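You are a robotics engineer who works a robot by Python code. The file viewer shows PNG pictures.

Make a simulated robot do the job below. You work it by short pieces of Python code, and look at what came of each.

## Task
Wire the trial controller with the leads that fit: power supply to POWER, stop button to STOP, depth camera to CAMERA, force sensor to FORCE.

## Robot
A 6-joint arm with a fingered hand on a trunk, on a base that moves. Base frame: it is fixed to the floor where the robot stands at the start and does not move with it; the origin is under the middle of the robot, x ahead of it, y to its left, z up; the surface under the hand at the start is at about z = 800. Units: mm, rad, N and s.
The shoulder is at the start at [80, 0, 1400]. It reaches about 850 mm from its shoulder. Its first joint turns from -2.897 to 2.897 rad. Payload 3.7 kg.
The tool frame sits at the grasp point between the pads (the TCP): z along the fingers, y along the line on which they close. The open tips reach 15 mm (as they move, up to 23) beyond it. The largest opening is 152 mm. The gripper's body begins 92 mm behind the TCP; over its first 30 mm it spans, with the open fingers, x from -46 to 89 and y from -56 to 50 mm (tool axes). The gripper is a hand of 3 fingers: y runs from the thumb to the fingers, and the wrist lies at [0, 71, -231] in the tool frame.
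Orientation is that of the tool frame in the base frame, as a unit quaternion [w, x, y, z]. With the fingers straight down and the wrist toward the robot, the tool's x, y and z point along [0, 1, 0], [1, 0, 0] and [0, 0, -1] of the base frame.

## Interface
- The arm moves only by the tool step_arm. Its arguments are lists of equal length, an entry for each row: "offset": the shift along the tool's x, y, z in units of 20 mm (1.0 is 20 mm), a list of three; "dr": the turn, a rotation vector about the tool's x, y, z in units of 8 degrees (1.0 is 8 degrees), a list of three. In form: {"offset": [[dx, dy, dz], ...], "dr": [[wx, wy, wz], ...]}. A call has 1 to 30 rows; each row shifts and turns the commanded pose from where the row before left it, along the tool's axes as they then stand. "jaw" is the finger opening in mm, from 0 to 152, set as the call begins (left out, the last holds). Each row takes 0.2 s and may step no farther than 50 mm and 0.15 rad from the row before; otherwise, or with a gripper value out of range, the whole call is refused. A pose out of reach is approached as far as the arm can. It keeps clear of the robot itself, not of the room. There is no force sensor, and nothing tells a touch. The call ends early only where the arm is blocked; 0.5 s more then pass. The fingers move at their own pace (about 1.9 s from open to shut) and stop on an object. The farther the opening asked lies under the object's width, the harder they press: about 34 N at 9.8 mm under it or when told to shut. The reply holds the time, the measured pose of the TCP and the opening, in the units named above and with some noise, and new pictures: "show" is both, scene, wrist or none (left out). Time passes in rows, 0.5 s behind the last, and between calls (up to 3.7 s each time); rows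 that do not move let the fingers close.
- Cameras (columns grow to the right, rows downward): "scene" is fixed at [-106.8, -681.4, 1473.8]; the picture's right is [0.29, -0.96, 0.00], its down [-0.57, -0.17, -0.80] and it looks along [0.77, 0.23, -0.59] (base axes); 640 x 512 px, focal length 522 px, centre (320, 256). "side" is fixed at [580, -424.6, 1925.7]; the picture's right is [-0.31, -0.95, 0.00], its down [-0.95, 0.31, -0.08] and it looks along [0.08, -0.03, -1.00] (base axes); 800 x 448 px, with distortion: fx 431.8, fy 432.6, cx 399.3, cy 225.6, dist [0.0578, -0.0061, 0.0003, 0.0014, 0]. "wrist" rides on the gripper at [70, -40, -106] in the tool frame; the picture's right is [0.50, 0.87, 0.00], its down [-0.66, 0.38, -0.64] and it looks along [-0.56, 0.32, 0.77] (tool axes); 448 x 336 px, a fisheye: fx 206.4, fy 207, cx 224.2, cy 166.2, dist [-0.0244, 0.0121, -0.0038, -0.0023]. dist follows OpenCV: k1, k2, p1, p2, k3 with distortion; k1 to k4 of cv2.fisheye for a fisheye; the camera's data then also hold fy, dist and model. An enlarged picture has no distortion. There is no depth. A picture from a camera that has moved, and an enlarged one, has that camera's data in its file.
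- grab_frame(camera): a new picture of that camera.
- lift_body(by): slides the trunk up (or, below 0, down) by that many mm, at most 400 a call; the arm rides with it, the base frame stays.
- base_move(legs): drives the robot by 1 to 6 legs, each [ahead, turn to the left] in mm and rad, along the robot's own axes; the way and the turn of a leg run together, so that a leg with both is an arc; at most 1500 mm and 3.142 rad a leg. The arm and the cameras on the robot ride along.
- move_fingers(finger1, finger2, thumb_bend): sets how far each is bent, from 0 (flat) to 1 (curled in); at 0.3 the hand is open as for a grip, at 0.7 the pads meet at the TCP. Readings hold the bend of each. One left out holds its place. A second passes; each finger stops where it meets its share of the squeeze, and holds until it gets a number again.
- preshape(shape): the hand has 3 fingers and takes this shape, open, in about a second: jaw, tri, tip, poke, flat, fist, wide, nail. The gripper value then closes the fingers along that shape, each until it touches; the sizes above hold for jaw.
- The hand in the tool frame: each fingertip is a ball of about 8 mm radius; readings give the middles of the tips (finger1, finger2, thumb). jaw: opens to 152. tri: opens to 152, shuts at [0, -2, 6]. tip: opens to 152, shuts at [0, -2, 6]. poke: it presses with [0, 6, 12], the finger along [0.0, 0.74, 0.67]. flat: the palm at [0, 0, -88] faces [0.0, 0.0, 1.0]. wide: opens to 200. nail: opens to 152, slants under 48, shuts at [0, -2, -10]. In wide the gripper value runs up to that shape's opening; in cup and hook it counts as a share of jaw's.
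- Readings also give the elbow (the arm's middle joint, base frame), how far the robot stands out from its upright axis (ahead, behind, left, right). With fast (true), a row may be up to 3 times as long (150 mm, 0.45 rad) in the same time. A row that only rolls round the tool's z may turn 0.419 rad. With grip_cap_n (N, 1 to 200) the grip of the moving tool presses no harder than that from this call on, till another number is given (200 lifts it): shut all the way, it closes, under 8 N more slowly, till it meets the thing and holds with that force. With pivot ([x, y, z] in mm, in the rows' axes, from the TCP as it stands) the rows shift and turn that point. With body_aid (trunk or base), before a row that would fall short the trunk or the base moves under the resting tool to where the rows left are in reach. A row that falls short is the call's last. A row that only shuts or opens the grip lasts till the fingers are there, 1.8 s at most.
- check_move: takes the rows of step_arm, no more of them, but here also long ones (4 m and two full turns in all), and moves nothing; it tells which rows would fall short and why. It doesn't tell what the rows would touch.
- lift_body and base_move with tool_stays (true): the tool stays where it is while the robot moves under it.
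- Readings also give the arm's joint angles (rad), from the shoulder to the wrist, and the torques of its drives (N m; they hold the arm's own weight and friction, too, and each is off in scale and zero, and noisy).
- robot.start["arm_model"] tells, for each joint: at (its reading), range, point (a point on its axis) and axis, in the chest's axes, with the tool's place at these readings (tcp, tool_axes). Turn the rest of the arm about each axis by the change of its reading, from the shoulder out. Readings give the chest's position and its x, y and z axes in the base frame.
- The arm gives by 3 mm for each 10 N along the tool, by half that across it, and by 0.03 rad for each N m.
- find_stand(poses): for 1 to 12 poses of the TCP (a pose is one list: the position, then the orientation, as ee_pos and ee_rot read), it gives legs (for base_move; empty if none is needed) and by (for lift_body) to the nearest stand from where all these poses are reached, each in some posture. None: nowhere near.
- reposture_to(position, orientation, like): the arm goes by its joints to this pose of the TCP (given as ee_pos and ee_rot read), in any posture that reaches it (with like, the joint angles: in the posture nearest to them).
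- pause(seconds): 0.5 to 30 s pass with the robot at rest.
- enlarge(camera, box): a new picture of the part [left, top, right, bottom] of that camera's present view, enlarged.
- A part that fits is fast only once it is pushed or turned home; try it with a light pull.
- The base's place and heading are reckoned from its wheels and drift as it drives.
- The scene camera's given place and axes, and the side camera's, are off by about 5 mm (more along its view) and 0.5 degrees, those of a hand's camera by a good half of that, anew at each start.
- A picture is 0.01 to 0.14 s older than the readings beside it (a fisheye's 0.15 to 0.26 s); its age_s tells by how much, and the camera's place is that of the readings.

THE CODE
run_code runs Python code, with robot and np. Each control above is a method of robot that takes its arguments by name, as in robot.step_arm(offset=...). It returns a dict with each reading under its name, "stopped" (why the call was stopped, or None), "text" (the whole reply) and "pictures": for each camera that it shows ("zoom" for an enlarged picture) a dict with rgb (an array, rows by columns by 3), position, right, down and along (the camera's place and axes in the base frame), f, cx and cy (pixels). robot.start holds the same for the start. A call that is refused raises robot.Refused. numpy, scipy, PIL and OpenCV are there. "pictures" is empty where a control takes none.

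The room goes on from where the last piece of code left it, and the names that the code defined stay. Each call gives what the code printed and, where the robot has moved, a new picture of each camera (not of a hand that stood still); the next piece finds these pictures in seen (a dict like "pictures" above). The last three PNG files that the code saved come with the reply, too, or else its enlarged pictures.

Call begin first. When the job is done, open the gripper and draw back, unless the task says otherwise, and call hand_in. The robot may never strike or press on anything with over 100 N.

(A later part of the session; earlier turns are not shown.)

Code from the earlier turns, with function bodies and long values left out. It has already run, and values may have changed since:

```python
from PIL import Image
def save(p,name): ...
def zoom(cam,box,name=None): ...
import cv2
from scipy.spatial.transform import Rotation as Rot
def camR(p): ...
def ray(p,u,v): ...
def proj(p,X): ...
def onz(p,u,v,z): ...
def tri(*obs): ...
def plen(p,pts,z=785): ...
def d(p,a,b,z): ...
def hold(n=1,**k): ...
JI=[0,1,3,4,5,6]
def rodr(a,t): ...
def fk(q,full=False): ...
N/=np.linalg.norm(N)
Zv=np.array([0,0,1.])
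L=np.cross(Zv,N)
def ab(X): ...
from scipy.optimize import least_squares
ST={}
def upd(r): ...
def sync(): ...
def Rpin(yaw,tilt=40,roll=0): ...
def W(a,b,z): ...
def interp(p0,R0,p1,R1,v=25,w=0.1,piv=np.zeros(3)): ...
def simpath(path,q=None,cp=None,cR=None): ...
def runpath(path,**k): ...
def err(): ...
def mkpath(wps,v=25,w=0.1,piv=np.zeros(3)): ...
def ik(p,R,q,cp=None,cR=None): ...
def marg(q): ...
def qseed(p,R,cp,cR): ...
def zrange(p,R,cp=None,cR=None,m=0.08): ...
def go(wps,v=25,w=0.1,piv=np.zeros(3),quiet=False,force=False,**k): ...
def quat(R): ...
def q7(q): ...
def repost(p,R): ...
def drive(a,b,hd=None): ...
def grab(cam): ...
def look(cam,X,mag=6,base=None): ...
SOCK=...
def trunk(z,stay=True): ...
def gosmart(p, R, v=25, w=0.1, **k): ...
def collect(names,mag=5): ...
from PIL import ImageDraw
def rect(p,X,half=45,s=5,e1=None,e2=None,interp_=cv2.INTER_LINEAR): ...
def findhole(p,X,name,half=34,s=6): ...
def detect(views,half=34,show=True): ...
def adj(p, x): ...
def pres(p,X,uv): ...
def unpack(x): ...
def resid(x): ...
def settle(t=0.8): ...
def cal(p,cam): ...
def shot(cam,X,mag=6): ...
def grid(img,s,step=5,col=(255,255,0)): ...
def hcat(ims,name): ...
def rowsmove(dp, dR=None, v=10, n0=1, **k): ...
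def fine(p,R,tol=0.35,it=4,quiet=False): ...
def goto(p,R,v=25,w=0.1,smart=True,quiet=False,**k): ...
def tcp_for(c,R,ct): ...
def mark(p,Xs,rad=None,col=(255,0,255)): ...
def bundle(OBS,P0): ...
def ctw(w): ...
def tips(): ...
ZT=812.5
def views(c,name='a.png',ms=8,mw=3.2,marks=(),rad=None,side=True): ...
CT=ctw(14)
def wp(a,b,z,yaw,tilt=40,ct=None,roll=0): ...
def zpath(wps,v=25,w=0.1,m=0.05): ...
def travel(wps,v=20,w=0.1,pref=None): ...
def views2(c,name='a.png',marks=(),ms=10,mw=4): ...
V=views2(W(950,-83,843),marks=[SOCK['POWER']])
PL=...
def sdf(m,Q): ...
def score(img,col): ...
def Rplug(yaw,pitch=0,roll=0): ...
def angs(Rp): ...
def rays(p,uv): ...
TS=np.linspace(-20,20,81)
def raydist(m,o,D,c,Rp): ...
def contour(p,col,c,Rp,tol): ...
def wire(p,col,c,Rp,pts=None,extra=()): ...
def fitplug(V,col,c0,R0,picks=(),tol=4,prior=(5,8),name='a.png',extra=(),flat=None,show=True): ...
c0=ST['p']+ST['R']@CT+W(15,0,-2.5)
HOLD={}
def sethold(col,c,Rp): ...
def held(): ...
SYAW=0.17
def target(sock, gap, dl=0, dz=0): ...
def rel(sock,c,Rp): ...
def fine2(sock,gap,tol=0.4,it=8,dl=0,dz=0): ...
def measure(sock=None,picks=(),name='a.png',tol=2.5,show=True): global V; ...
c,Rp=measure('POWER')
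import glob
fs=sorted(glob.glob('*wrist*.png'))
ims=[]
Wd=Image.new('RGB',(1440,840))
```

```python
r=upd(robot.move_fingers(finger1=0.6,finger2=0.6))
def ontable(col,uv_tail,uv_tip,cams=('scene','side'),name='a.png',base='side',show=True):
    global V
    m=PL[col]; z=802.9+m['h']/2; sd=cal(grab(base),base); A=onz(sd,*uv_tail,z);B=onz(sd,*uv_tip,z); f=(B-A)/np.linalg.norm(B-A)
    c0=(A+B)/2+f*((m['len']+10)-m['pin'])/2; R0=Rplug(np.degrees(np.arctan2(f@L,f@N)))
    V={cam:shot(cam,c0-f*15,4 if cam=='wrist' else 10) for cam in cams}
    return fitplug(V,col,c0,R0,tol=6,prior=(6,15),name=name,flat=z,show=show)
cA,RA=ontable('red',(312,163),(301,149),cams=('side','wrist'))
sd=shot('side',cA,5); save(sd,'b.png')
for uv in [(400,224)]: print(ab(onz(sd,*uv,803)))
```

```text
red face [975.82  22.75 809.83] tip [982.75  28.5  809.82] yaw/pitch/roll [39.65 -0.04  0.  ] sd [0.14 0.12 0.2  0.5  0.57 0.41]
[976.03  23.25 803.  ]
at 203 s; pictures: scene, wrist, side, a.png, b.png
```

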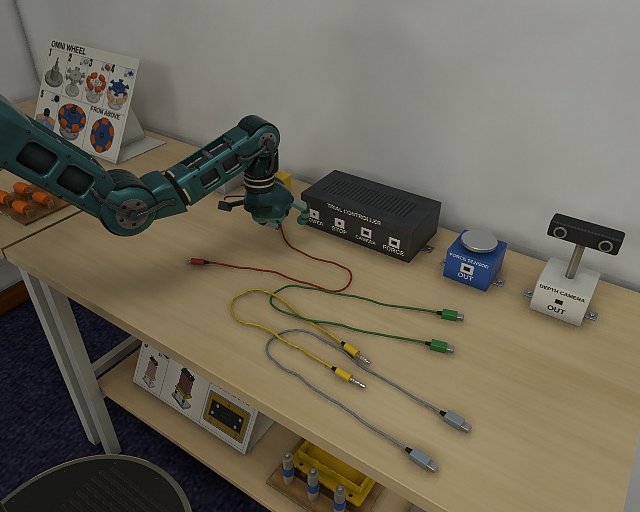

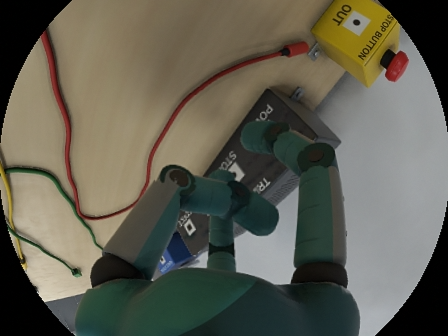

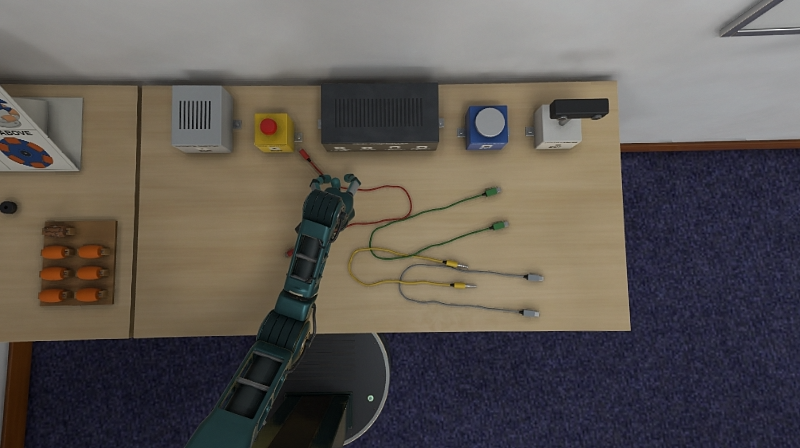

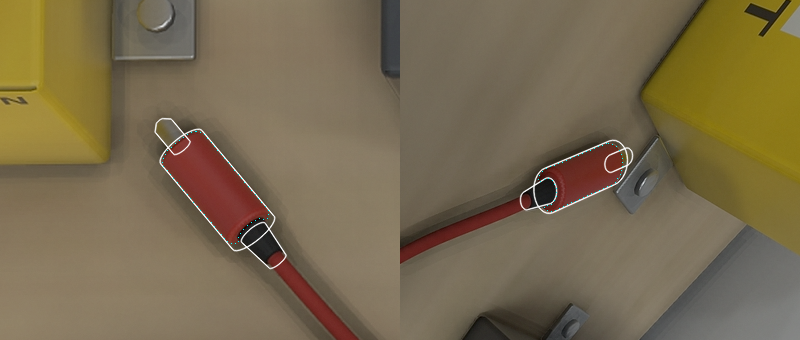

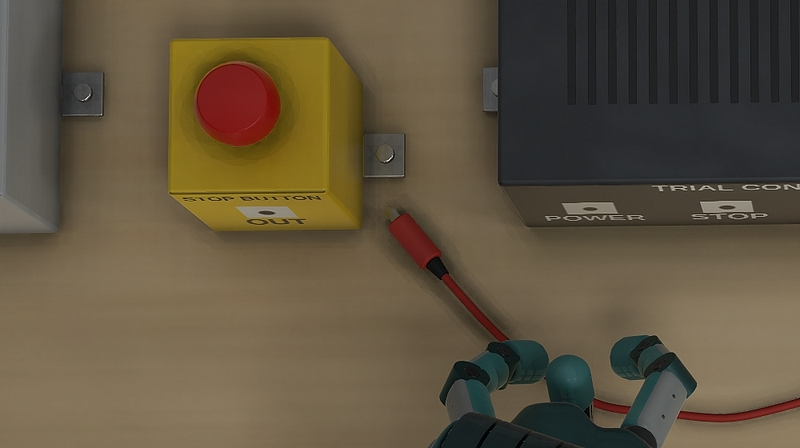

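```python
DEL=np.array([0,4,0.5]); CT=ctw(14)
yaw=38; Rg=Rpin(yaw,40); G=cA-15*RA[:,0]; G[2]=ZT
r=upd(robot.move_fingers(finger1=0.615,finger2=0.615))
travel([wp(900,-40,880,yaw),wp(*ab(G-RA[:,0]*35)[:2],850,yaw)],v=15,pref=1290)
travel([wp(*ab(G-RA[:,0]*10)[:2],832,yaw),wp(*ab(G)[:2],818,yaw)],v=6); settle(0.5)
fine(tcp_for(G+W(0,0,0.5),Rg,CT),Rg,tol=0.7)
V=views2(G,marks=tips()[:2])
```

```text
trunk 1319.7 None err [ 0.22 -0.03  0.2 ] [-0.09  0.06 -0.03]
at [928.51 -15.7  847.4 ] err [2.12 1.99 0.56] [ 0.21  0.03 -0.18] q [ 0.27  0.83  0.7   0.   -1.53 -0.93] chest z 1319.6
trunk 1251.0 None err [-0.68 -1.16 -1.1 ] [ 0.01  0.04 -0.09]
at [958.01  13.3  812.4 ] err [ 4.67  8.66 -2.44] [-0.74 -0.93 -0.23] q [ 0.2   0.9   0.69 -0.01 -1.57 -0.87] chest z 1252.6
fine 3 [ 0.11 -0.45  0.56] [-0.09  0.08 -0.01] q [ 0.22  0.94  0.58 -0.   -1.53 -0.89]
at 215 s; pictures: scene, wrist, side, a.png
```

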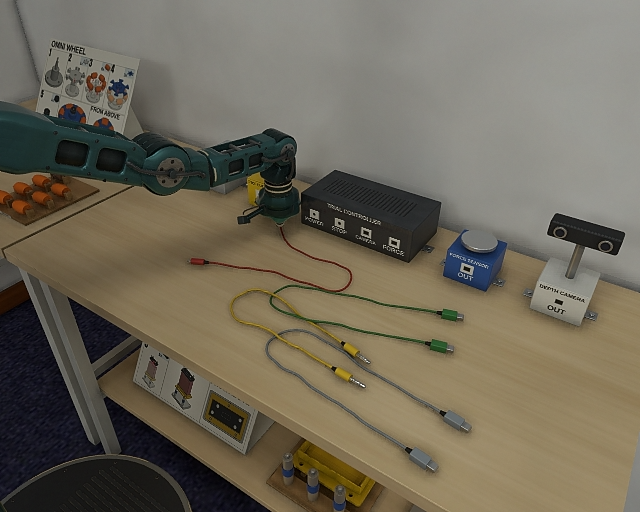

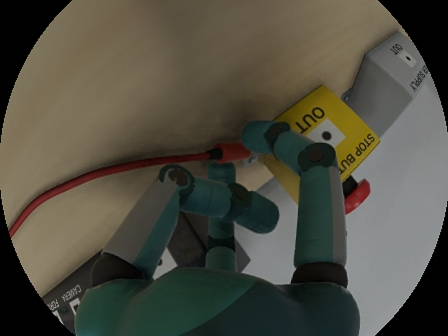

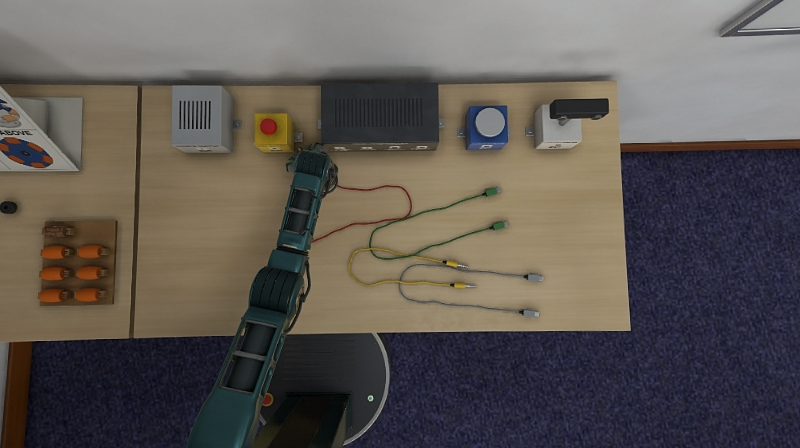

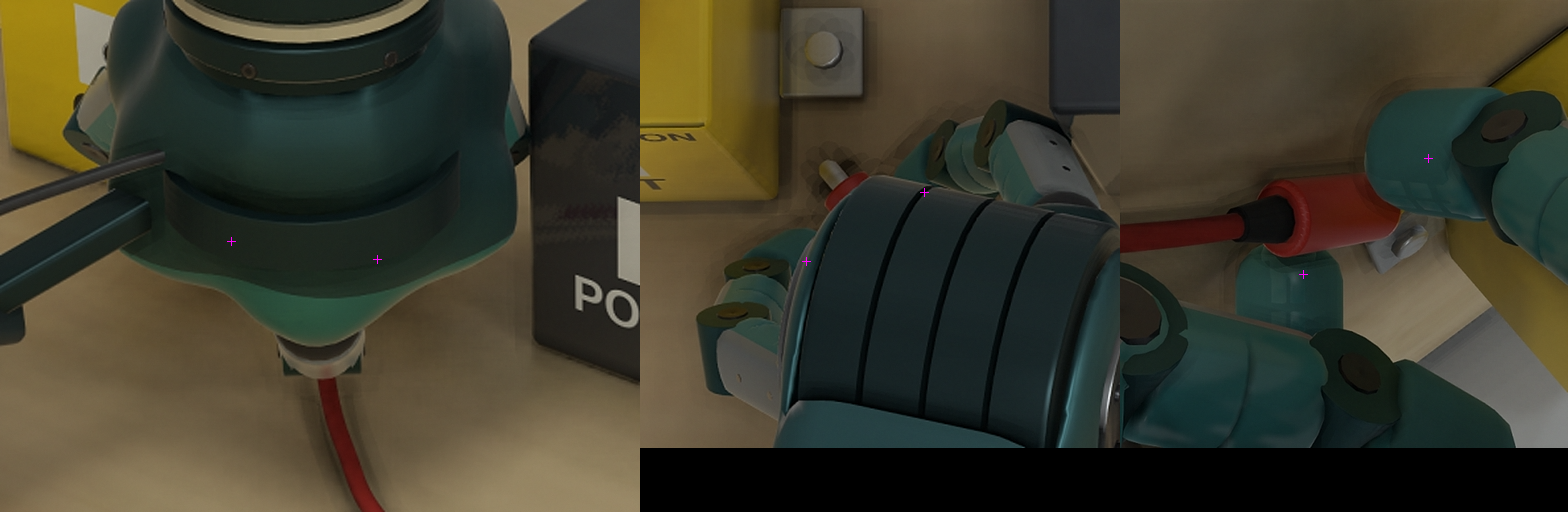

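```python
r=settle(0.5); print(r['joint torques'],r['robot x, y, heading'],r['chest position'],r['chest axes'],*err())
def regcheck(ns,mag=4):
    out=[]
    for n in ns:
        p=shot('wrist',SOCK[n],mag); h=findhole(p,SOCK[n],n,24); print(n,round(h['sc'],2),round(h['rs'],2),ab(h['X']-SOCK[n])); out.append((n,p,h))
    return out
regcheck(['SB','PS'])
for n in ['POWER','FORCE']:
    p=shot('side',SOCK[n],10); h=findhole(p,SOCK[n],n,24); print('side',n,round(h['sc'],2),ab(h['X']-SOCK[n]))
c,Rp=fitplug({k:V[k] for k in('side','wrist')},'red',cA,RA,tol=3,flat=809.9,show=False)
save(np.zeros((8,8,3),np.uint8),'x.png')
```

```text
[0.57, 16.07, -0.52, 4.08, -0.1, 0.33, 0.01] [267.6, -10.3, -0.312] [264.0, -10.7, 1252.2] [[0.9516, -0.3074, 0.0013], [0.3074, 0.9516, -0.0001], [-0.0012, 0.0005, 1.0]] [ 1.05 -0.83  4.39] [-0.35 -0.7  -0.03]
SB 0.53 0.31 [-0.   -1.15 -1.29]
PS 0.86 0.01 [-0.   -0.43 -0.73]
side POWER 0.71 [-0.    0.08  0.27]
side FORCE 0.84 [-0.    0.02 -0.39]
red face [974.77  23.94 809.59] tip [981.64  29.76 809.74] yaw/pitch/roll [40.29  0.95 -0.  ] sd [0.19 0.22 0.28 0.53 0.66 0.88]
at 215 s; pictures: scene, wrist, side, x.png
```

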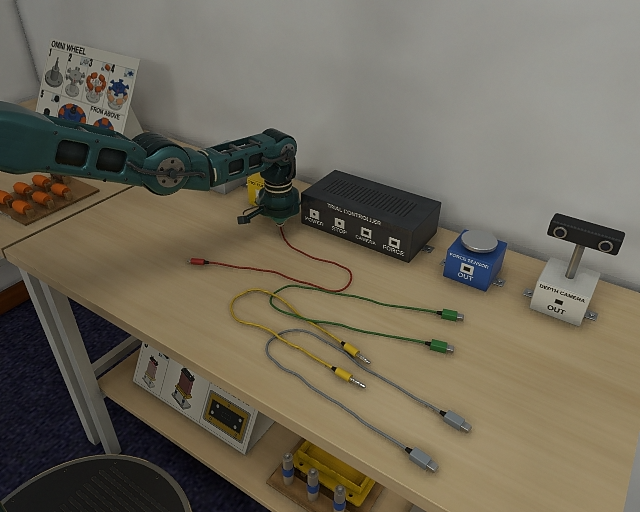

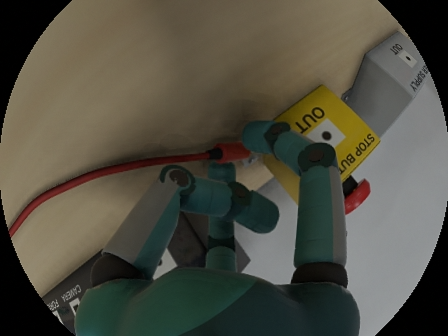

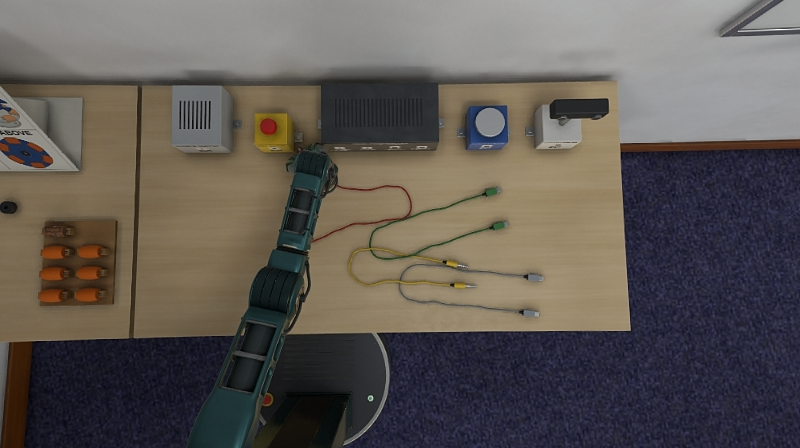

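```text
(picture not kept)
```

```python
for dz in [0,3,-3]:
    r=rowsmove(W(0,0,dz),n0=4); print(dz,ab(ST['p']),err()[0],r['joint torques'],r['fingertips'][:2])
```

```text
0 [953.45   4.19 810.4 ] [ 1.05 -0.83  4.39] [0.61, 15.66, -0.52, 3.79, -0.13, 0.31, -0.04] [[22.1, 13.0, 5.5], [-13.3, 7.9, 7.1]]
3 [952.1    5.13 811.7 ] [-0.3   0.1   2.69] [0.25, 18.86, -0.68, 4.04, 0.18, 0.26, -0.08] [[22.1, 13.0, 5.5], [-14.2, 8.3, 7.2]]
-3 [953.78   4.82 809.7 ] [ 1.37 -0.21  3.69] [0.36, 14.81, -1.01, 3.46, -0.31, 0.06, -0.09] [[22.1, 13.0, 5.5], [-12.7, 7.5, 7.1]]
at 219 s; pictures: scene, wrist, side
```

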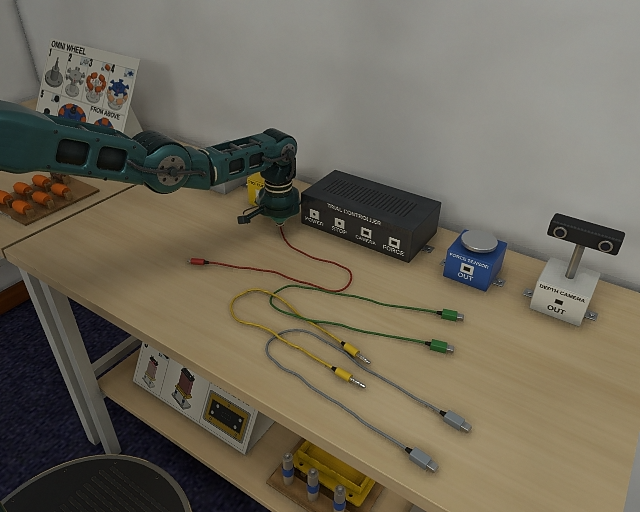

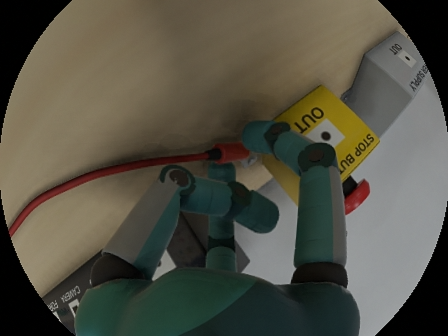

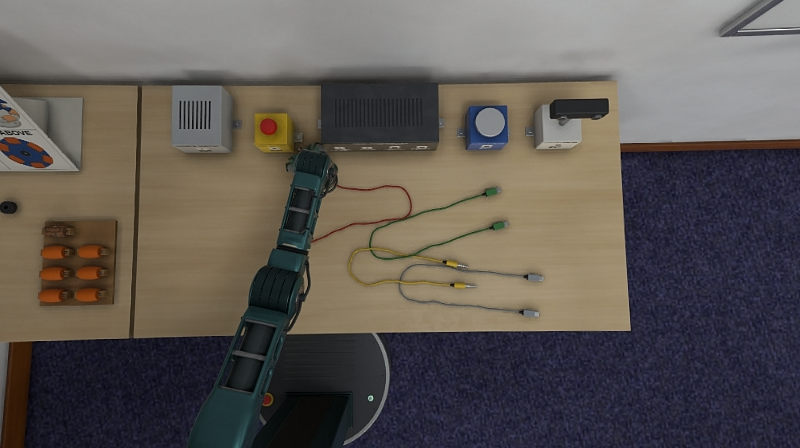

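```python
r=rowsmove(W(0,0,12),v=4,n0=3); print(ab(ST['p']),err()[0],r['joint torques'],r['fingertips'][:2],r['bend'])
r=upd(robot.move_fingers(finger1=0.615,finger2=0.615)); print(ab(ST['p']),r['joint torques'],r['fingertips'][:2],r['bend'])
a=shot('side',W(980,-25,850),8); b=shot('wrist',W(980,-30,855),3); hcat([a['rgb'][:,150:650],b['rgb']],'a.png')
```

```text
[953.29   6.03 818.3 ] [0.89 1.   0.29] [1.09, 17.94, -0.59, 5.31, 0.16, 0.31, -0.06] [[22.1, 13.0, 5.5], [-14.5, 8.5, 8.3]] [0.61, 0.65, 1.0]
[953.71   9.31 817.8 ] [3.13, 19.48, -0.52, 5.49, -1.37, 0.67, 0.56] [[22.1, 13.0, 5.5], [-25.1, 15.0, 8.0]] [0.61, 0.59, 1.0]
at 221 s; pictures: scene, wrist, side, a.png
```

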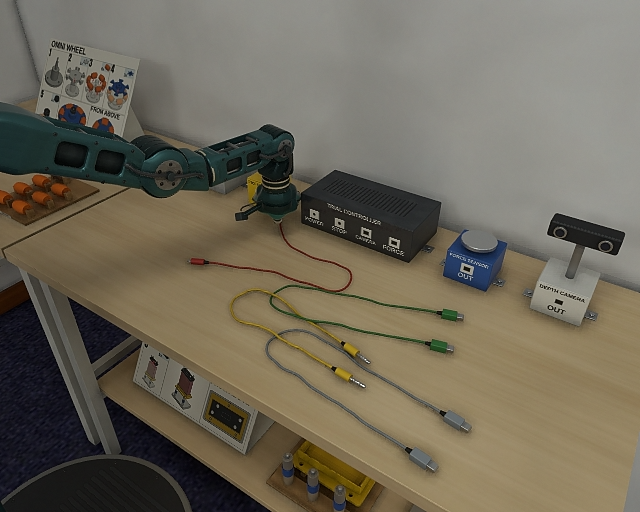

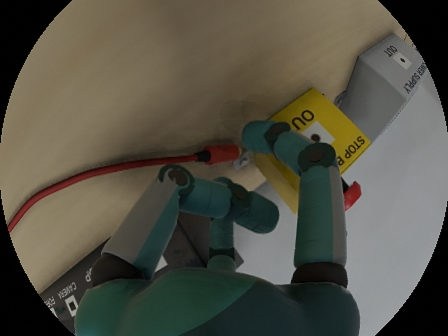

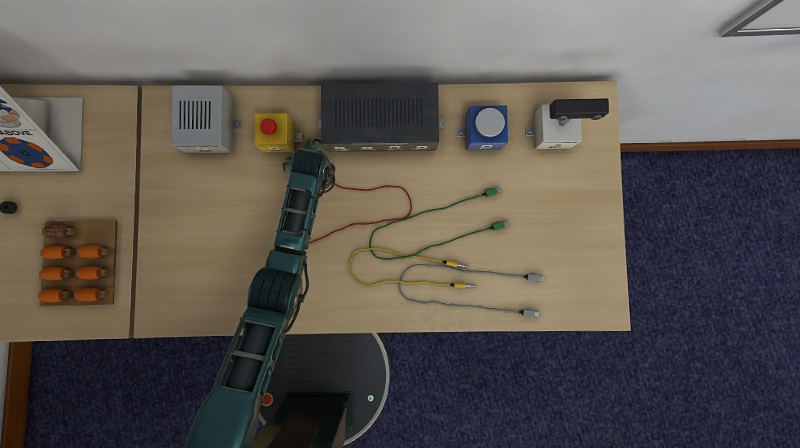

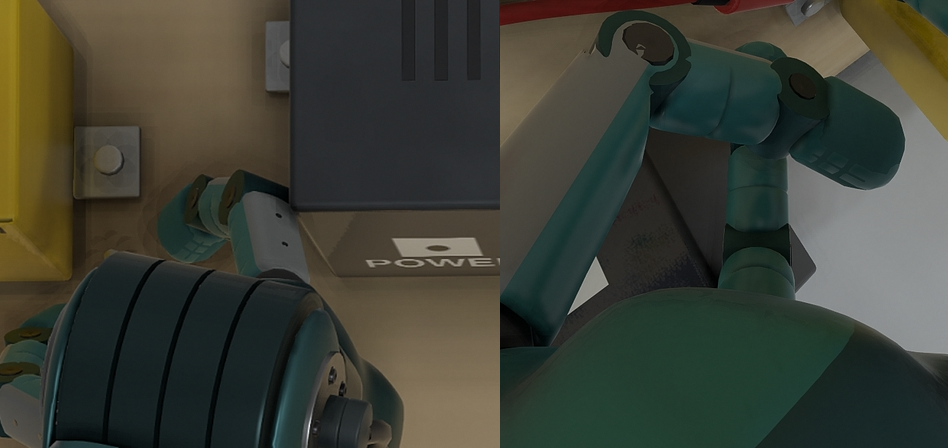

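```python
r=upd(robot.move_fingers(finger2=0.635)); print(r['joint torques'],r['fingertips'][:2])
yaw=31; Rg=Rpin(yaw,40); G=W(974.9,23.6,0)-16*RA[:,0]; G[2]=ZT
runpath(mkpath([(tcp_for(G+W(0,0,8),Rg,CT),Rg)],5,0.05,CT)); r=settle(0.5); print(err(),r['joint torques'],r['fingertips'][:2])
r=upd(robot.move_fingers(finger1=0.62,finger2=0.635)); print(r['joint torques'],r['fingertips'][:2])
runpath(mkpath([(tcp_for(G+W(0,0,0.5),Rg,CT),Rg)],3,0.05,CT)); r=settle(0.5); print(err(),r['joint torques'],r['fingertips'][:2])
print('pinch',ab(ST['p']+ST['R']@CT),'goal',ab(G))
V=views2(G,marks=tips()[:2])
```

```text
[2.83, 18.6, -0.72, 4.55, -0.92, 0.47, 0.34] [[22.1, 13.0, 5.5], [-23.8, 13.0, 9.1]]
(array([ 0.83, -0.26,  0.26]), array([-0.22,  0.02,  0.22])) [0.88, 18.91, -0.75, 4.99, 0.18, 0.23, -0.16] [[22.1, 13.0, 5.5], [-11.7, 6.8, 9.0]]
[3.1, 20.08, -0.6, 6.66, -1.06, 1.19, 0.54] [[21.1, 12.4, 6.0], [-22.2, 12.1, 5.8]]
(array([0.62, 0.73, 1.96]), array([-0.26, -0.08,  0.19])) [0.85, 17.94, -0.64, 5.21, 0.29, 0.27, -0.11] [[21.1, 12.4, 6.0], [-19.0, 10.9, 9.3]]
pinch [963.17  14.17 814.94] goal [962.58  13.39 812.5 ]
at 227 s; pictures: scene, wrist, side, a.png
```

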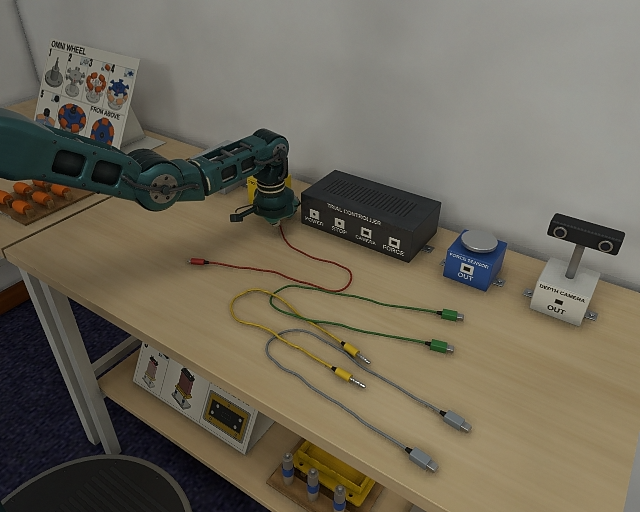

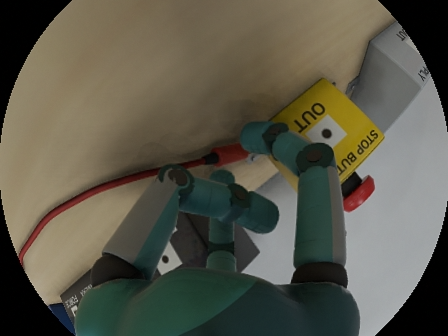

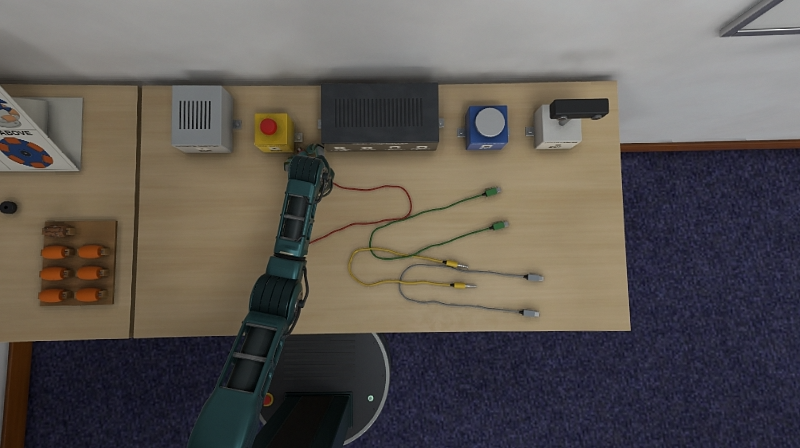

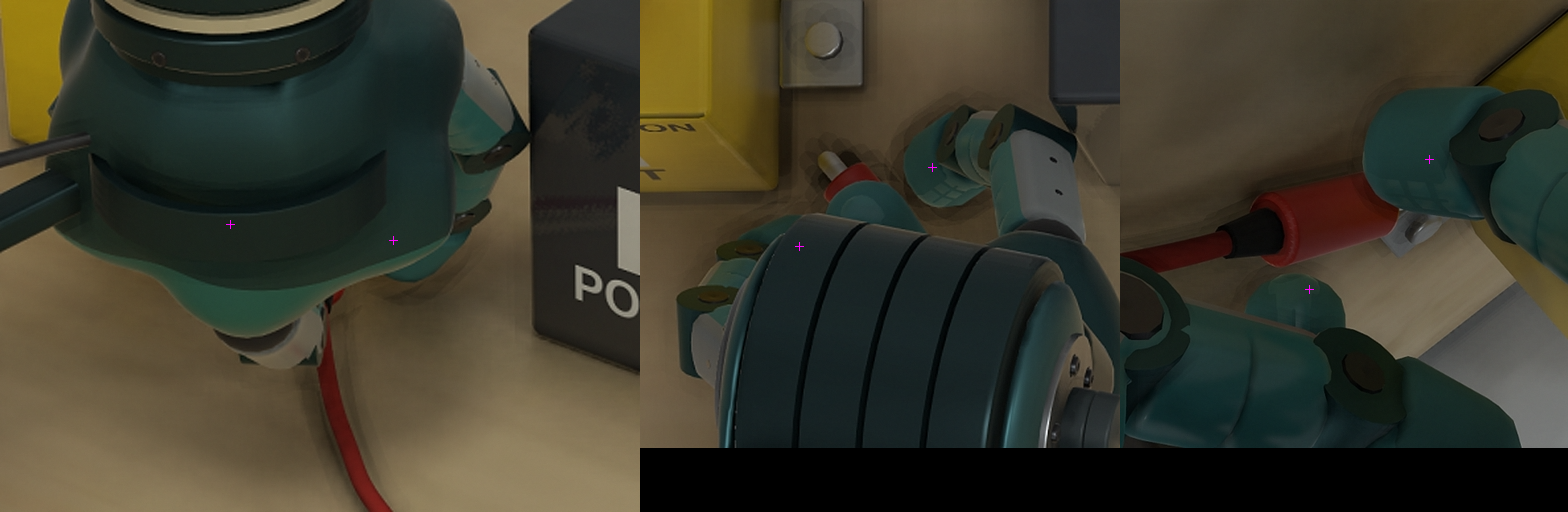

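```python
r=rowsmove(W(0,0,-2),n0=2,grip_cap_n=8); print(ab(ST['p']+ST['R']@CT),r['shape'],r['joint torques'],r['fingertips'])
r=upd(robot.move_fingers(finger1=0.645,finger2=0.645)); print(r['bend'],r['joint torques'],r['fingertips'][:2])
r=upd(robot.move_fingers(finger1=0.68,finger2=0.68)); print(r['bend'],r['joint torques'],r['fingertips'][:2])
r=settle(1); print(ab(ST['p']+ST['R']@CT),r['bend'],r['joint torques'],r['fingertips'][:2])
def wz(): 
    return robot.enlarge(camera='wrist',box=[185,115,275,183])['pictures']['zoom']['rgb']
seq=[wz()]
r=rowsmove(W(0,3,10),v=4,n0=1); seq.append(wz()); print(r['clock'],r['fingertips'][:2])
r=rowsmove(W(-50,3,2),v=12,n0=1); seq.append(wz()); print(r['clock'],r['fingertips'][:2],r['joint torques'])
def strip(seq,name='a.png',sz=320):
    ims=[]
    for s in seq:
        im=Image.fromarray(np.clip(255*(s/255.)**0.75,0,255).astype(np.uint8)).resize((sz,sz)); dd=ImageDraw.Draw(im)
        for y in (0.35,0.5,0.65): dd.line([0,y*sz,sz,y*sz],fill=(0,255,255))
        ims.append(im)
    hcat(ims,name)
strip(seq)
```

```text
[963.64  13.67 815.18] fingers [0.1, 14.06, -0.31, 3.72, 0.28, -0.29, -0.27] [[21.1, 12.4, 6.0], [-15.3, 8.8, 9.9], [-0.3, 29.6, -41.1]]
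[0.64, 0.63, 1.0] [-0.06, 15.85, -0.13, 3.83, 0.01, 0.19, -0.16] [[16.4, 9.8, 6.1], [-16.2, 8.4, 10.6]]
[0.67, 0.64, 1.0] [0.78, 15.08, -0.63, 3.92, -0.11, -0.2, -0.19] [[11.7, 6.9, 6.1], [-15.2, 8.4, 8.3]]
[963.48  13.52 815.19] [0.68, 0.64, 1.0] [0.17, 14.98, -0.27, 4.18, -0.14, -0.04, -0.19] [[11.3, 6.6, 6.2], [-14.8, 9.1, 10.4]]
232.3 [[10.4, 5.9, 5.8], [-15.9, 9.0, 9.7]]
233.9 [[10.4, 5.9, 5.8], [-15.9, 9.0, 9.7]] [1.03, 16.57, -0.83, 4.76, 0.24, 0.16, -0.19]
at 234 s; pictures: scene, wrist, side, a.png
```

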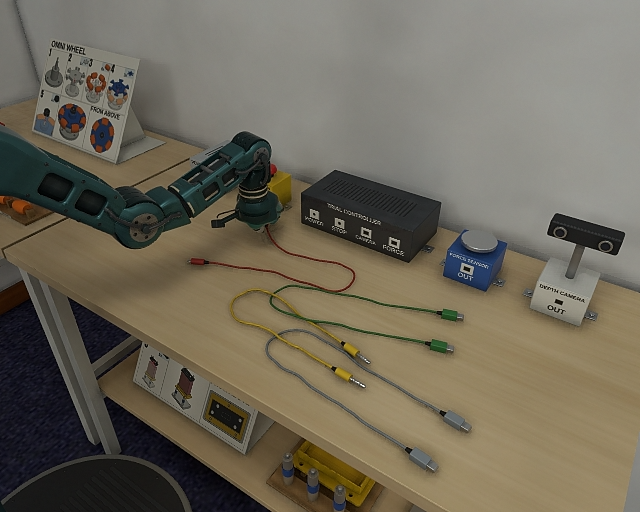

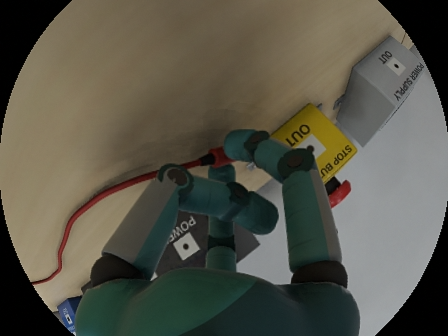

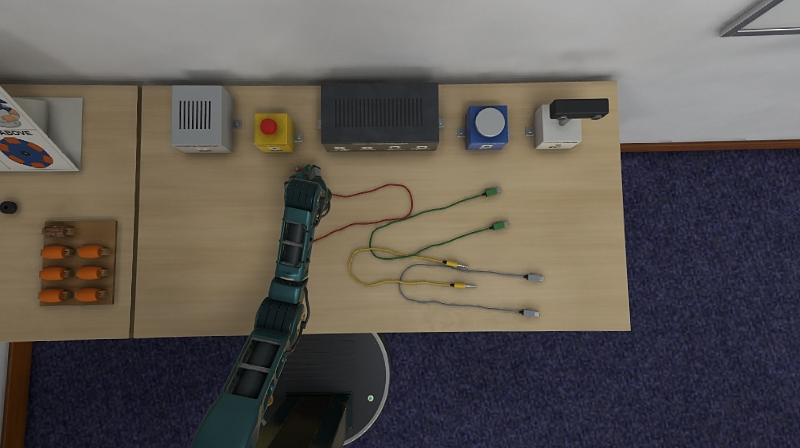

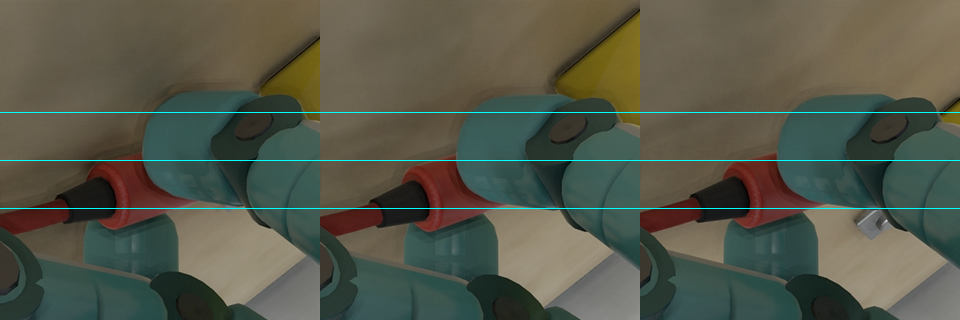

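```python
sync(); zc=(ST['p']+ST['R']@CT)[2]; print(zc)
go([wp(895,0,zc,0)],v=10,piv=CT); seq=[wz()]
for i in range(3):
    r=settle(8); seq.append(wz()); print(r['clock'],r['bend'],r['fingertips'][:2])
strip(seq)
```

```text
824.0266902993126
at [882.31   0.88 820.9 ] err [1.19 0.88 0.03] [-0.05 -0.2  -0.23] q [ 0.14  0.53  1.44  0.   -1.97 -0.15] chest z 1250.7
243.5 [0.69, 0.63, 1.0] [[10.4, 5.9, 5.8], [-15.9, 9.0, 9.7]]
251.5 [0.69, 0.63, 1.0] [[10.4, 5.9, 5.8], [-15.9, 9.0, 9.7]]
259.5 [0.69, 0.63, 1.0] [[10.4, 5.9, 5.8], [-15.9, 9.0, 9.7]]
at 259 s; pictures: scene, wrist, side, a.png
```

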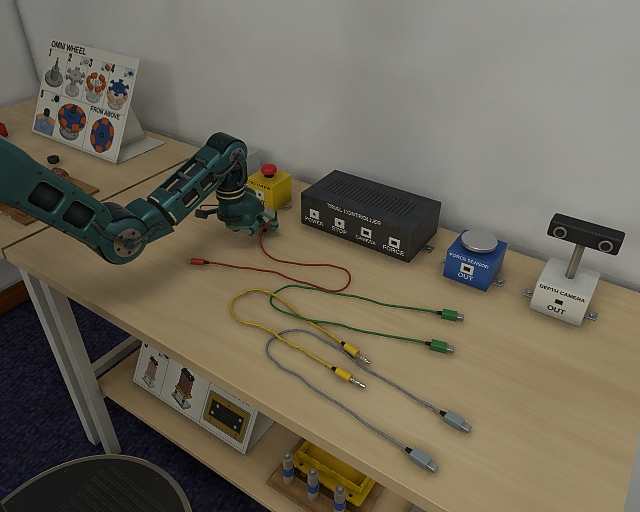

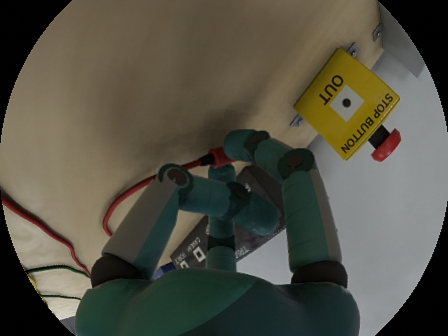

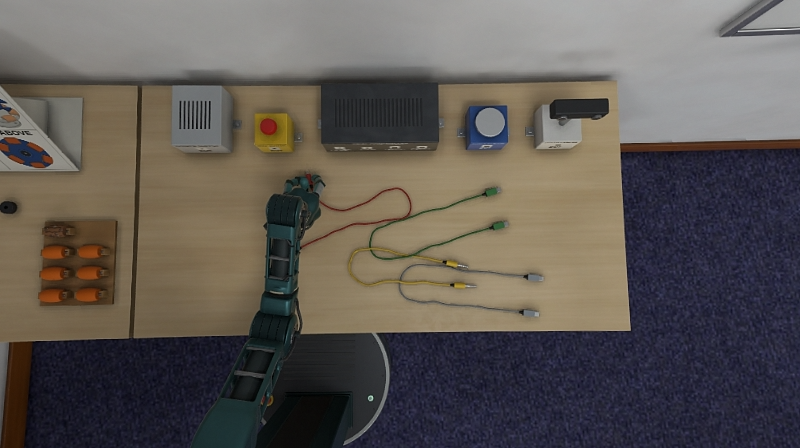

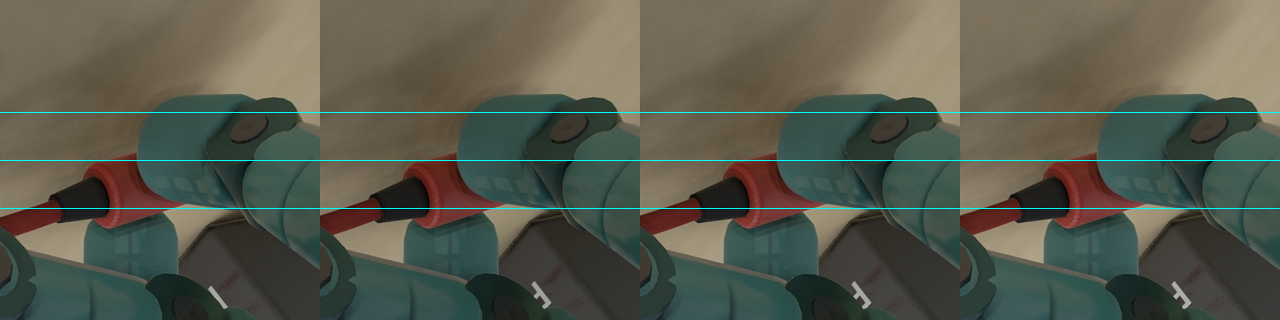

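```python
go([wp(915,-10,826,-3)],v=10,piv=CT,quiet=True)
travel([wp(920,-40,846,-6),wp(925,-83,846,-8)],v=10,pref=1300); settle(0.8)
pc=ST['p']+ST['R']@CT; R0=Rplug(3); c0=pc+R0[:,0]*16+W(0,-2,-4)
V={cam:shot(cam,pc,m) for cam,m in [('scene',10),('side',10),('wrist',4)]}
c,Rp=fitplug(V,'red',c0,R0,tol=5,extra=[SOCK['POWER']]); print(ab(pc))
```

```text
trunk 1298.7 None err [ 0.38 -0.19 -0.2 ] [-0.06 -0.01  0.15]
at [910.54 -81.96 841.9 ] err [-0.72 -0.89 -0.94] [-0.1   0.05 -0.13] q [ 0.27  0.66  1.1  -0.   -1.76 -0.14] chest z 1298.7
red face [939.68 -84.3  840.4 ] tip [948.64 -83.65 840.94] yaw/pitch/roll [ 4.17  3.46 -0.04] sd [0.24 0.18 0.3  0.59 0.79 0.54]
[923.92 -84.14 844.76]
at 265 s; pictures: scene, wrist, side, a.png
```

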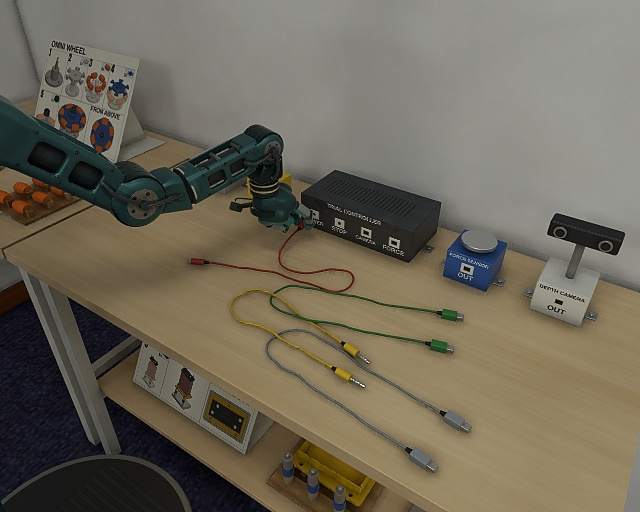

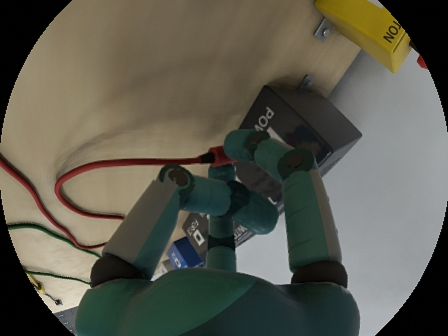

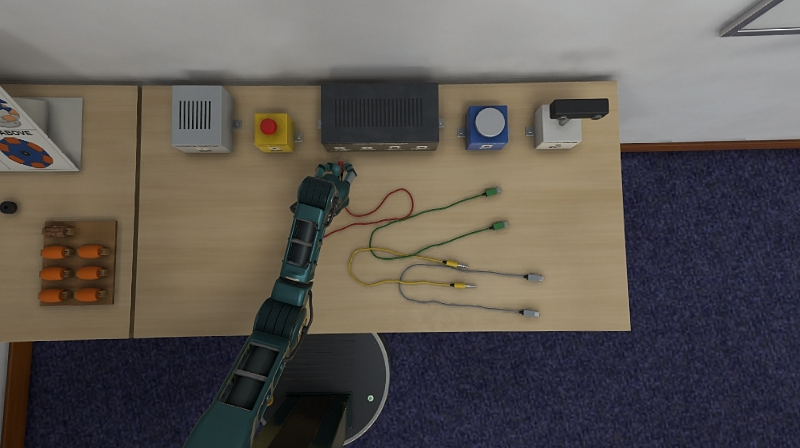

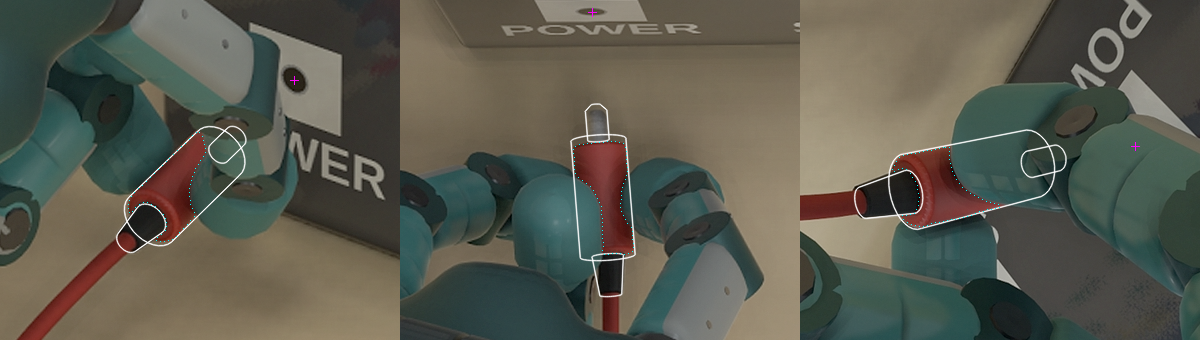

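```python
sethold('red',c,Rp); print(zrange(*target('POWER',0)))
sync(); go([target('POWER',15)],v=5,quiet=True); settle(0.5); fine2('POWER',13,it=5); settle(0.5)
c,Rp=measure('POWER')
```

```text
hold [ 2.1  21.83 19.87] [ -0.59   3.47 -12.34]
(np.int64(1230), np.int64(1340))
fine2 4 [-13.65   0.31  -1.08] [-4.65  0.28 -1.1 ] [-0.21 -0.1   0.06]
red face [959.37 -83.04 843.49] tip [968.34 -83.09 844.18] yaw/pitch/roll [-0.3   4.45  0.07] sd [0.19 0.18 0.26 0.58 0.69 0.52]
seen rel [-12.87   0.01   0.02] [-3.9  -0.07  0.72] [-0.47  4.45  0.07] | predicted [-13.68   0.41  -1.08] [-4.68  0.38 -1.1 ] [-0.21 -0.1   0.06]
at 272 s; pictures: scene, wrist, side, a.png
```

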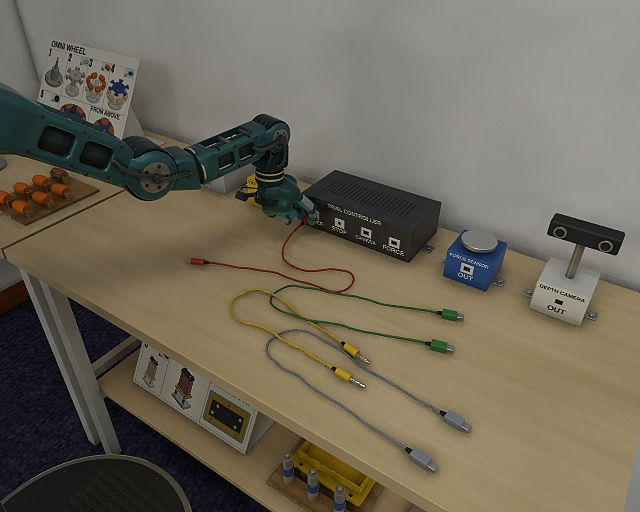

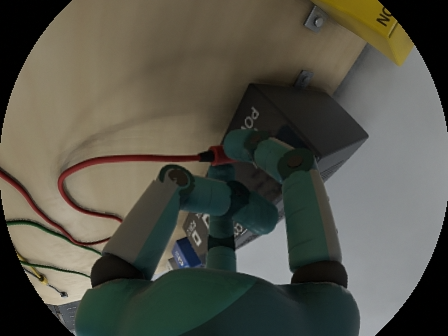

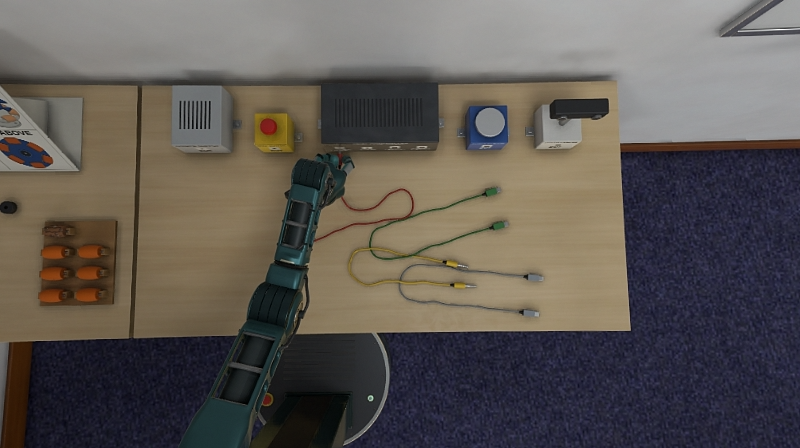

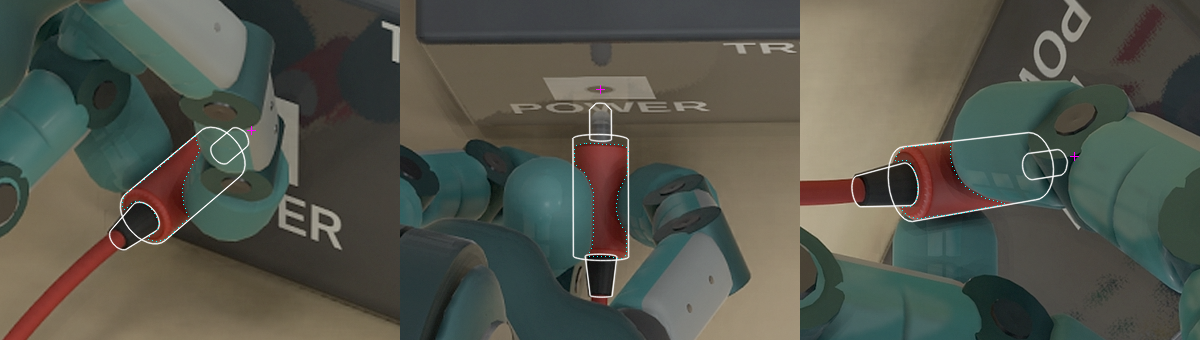

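```python
sethold('red',c,Rp)
def tq(): return np.array(ST['r']['joint torques'])[JI]
def base_t(n=3):
    T=[]
    for i in range(n): settle(0.5);T.append(tq())
    ST['t0']=np.mean(T,0)
def force():
    pp,RR,pts,axs=fk(ST['q'],True); c=ST['cR'].T@(ST['p']+ST['R']@CT-ST['cp']); J=np.cross(axs,c-pts)/1000
    wt=1/np.array([0.4,0.8,0.5,0.12,0.12,0.06]); F=np.linalg.lstsq(J*wt[:,None],(tq()-ST['t0'])*wt,rcond=None)[0]
    return ab(ST['cR']@F)   # force that the hand exerts
def push(sock,step=2,n=10,fmax=8,until=-1.0):
    for i in range(n):
        rowsmove(Rplug(SYAW)[:,0]*step,n0=2); f,t,an=rel(sock,*held()); F=force()
        print(i,'face',f,'F',F,ST['r']['fingertips'][:2])
        if F[0]>fmax or f[0]>-until: break
base_t(); push('POWER')
c,Rp=measure('POWER',tol=4)
```

```text
hold [ 1.87 23.19 19.51] [ -1.09   8.   -12.06]
0 face [-9.99  0.18  1.42] F [-0.25 -0.09 -0.5 ] [[10.4, 5.9, 5.8], [-15.9, 9.0, 9.7]]
1 face [-7.08 -0.06  0.22] F [-0.46 -0.22  0.14] [[10.4, 5.9, 5.8], [-15.9, 9.0, 9.7]]
2 face [-5.86 -0.3   0.52] F [-0.57  0.32  0.78] [[10.4, 5.9, 5.8], [-15.9, 9.0, 9.7]]
3 face [-3.49 -0.76 -0.14] F [-0.78  0.1   0.72] [[10.4, 5.9, 5.8], [-13.6, 8.2, 9.1]]
4 face [-1.64 -0.28  1.76] F [ 0.16 -0.03 -0.14] [[10.4, 5.9, 5.8], [-13.6, 8.2, 9.1]]
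5 face [ 0.78  0.69 -0.74] F [-0.13  0.37 -0.31] [[10.4, 5.9, 5.8], [-13.6, 8.2, 9.1]]
6 face [ 1.71 -0.28  0.06] F [-0.76  0.13  1.46] [[10.4, 5.9, 5.8], [-13.6, 8.2, 9.1]]
red face [973.95 -83.28 843.53] tip [982.93 -83.31 844.21] yaw/pitch/roll [-0.19  4.34  0.12] sd [2.   2.   2.   1.37 3.81 3.99]
seen rel [ 1.71 -0.28  0.06] [10.68 -0.33  0.75] [-0.36  4.34  0.12] | predicted [ 1.71 -0.28  0.06] [10.68 -0.33  0.75] [-0.36  4.34  0.12]
at 280 s; pictures: scene, wrist, side, a.png
```

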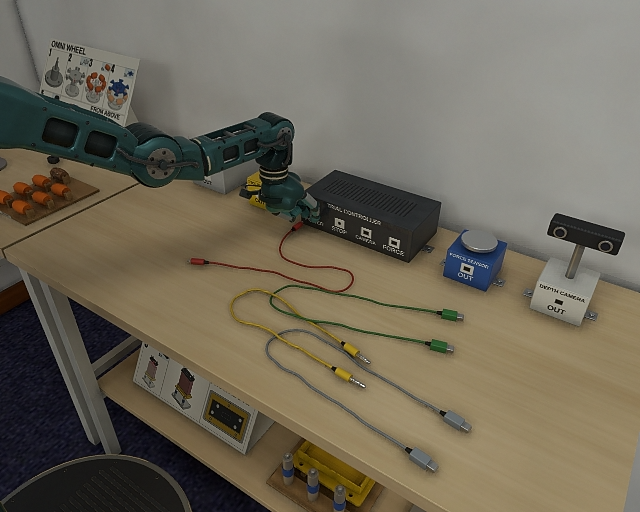

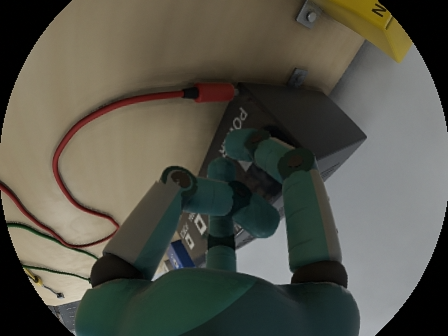

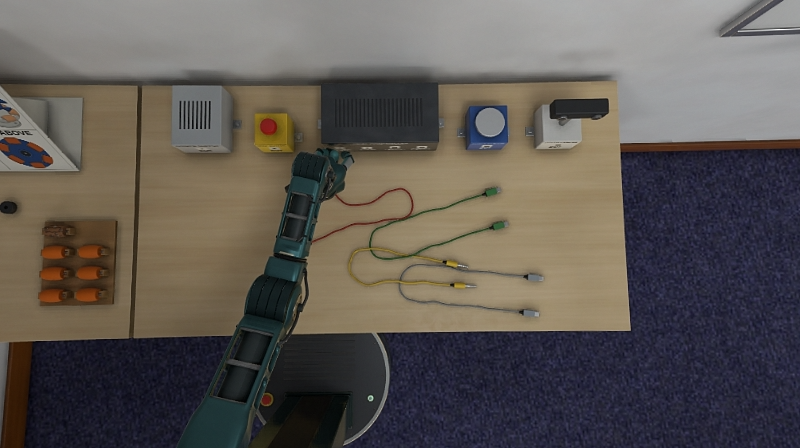

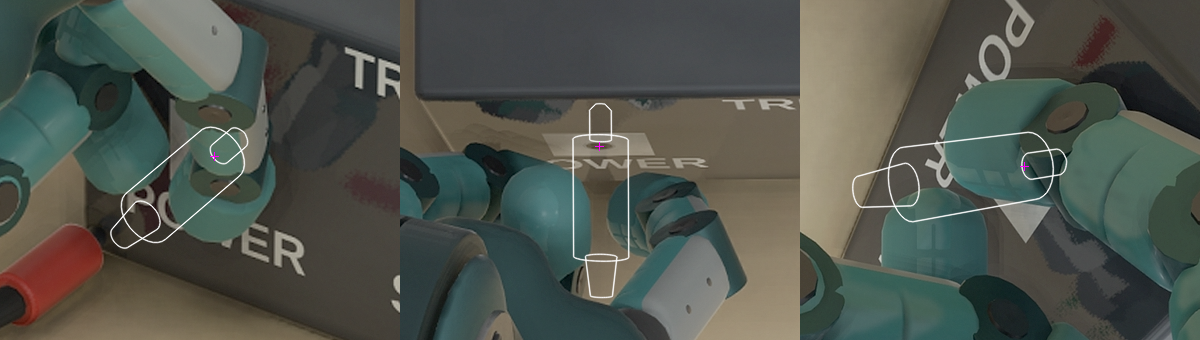

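```python
sync(); r=rowsmove(W(-30,0,5),v=10); r=upd(robot.move_fingers(finger1=0.6,finger2=0.6)); r=rowsmove(W(-45,0,15),v=15); settle(0.5)
w=cal(grab('wrist'),'wrist'); m=score(w['rgb'],'red')
def ontable2(col,A,B,cams=('scene','side'),name='a.png',show=True,tol=6):
    global V
    m=PL[col]; z=802.9+m['h']/2; f=(B-A);f[2]=0;f/=np.linalg.norm(f)
    c0=(A+B)/2+f*((m['len']+10)-m['pin'])/2; c0[2]=z; R0=Rplug(np.degrees(np.arctan2(f@L,f@N)))
    V={cam:shot(cam,c0-f*15,4 if cam=='wrist' else 10) for cam in cams}
    return fitplug(V,col,c0,R0,tol=tol,prior=(6,15),name=name,flat=z,show=show)
ws=seen['wrist']; ws=cal(ws,'wrist'); A=onz(ws,184,93,809.9);B=onz(ws,240,92,809.9); print(ab(A),ab(B))
cA,RA=ontable2('red',A,B,cams=('scene','side','wrist'))
```

```text
[925.85 -50.53 809.9 ] [973.76 -50.18 809.9 ]
red face [964.52 -50.36 811.37] tip [973.52 -50.3  811.5 ] yaw/pitch/roll [ 0.4   0.81 -0.  ] sd [0.27 0.16 0.19 0.5  0.52 0.36]
at 285 s; pictures: scene, wrist, side, a.png
```

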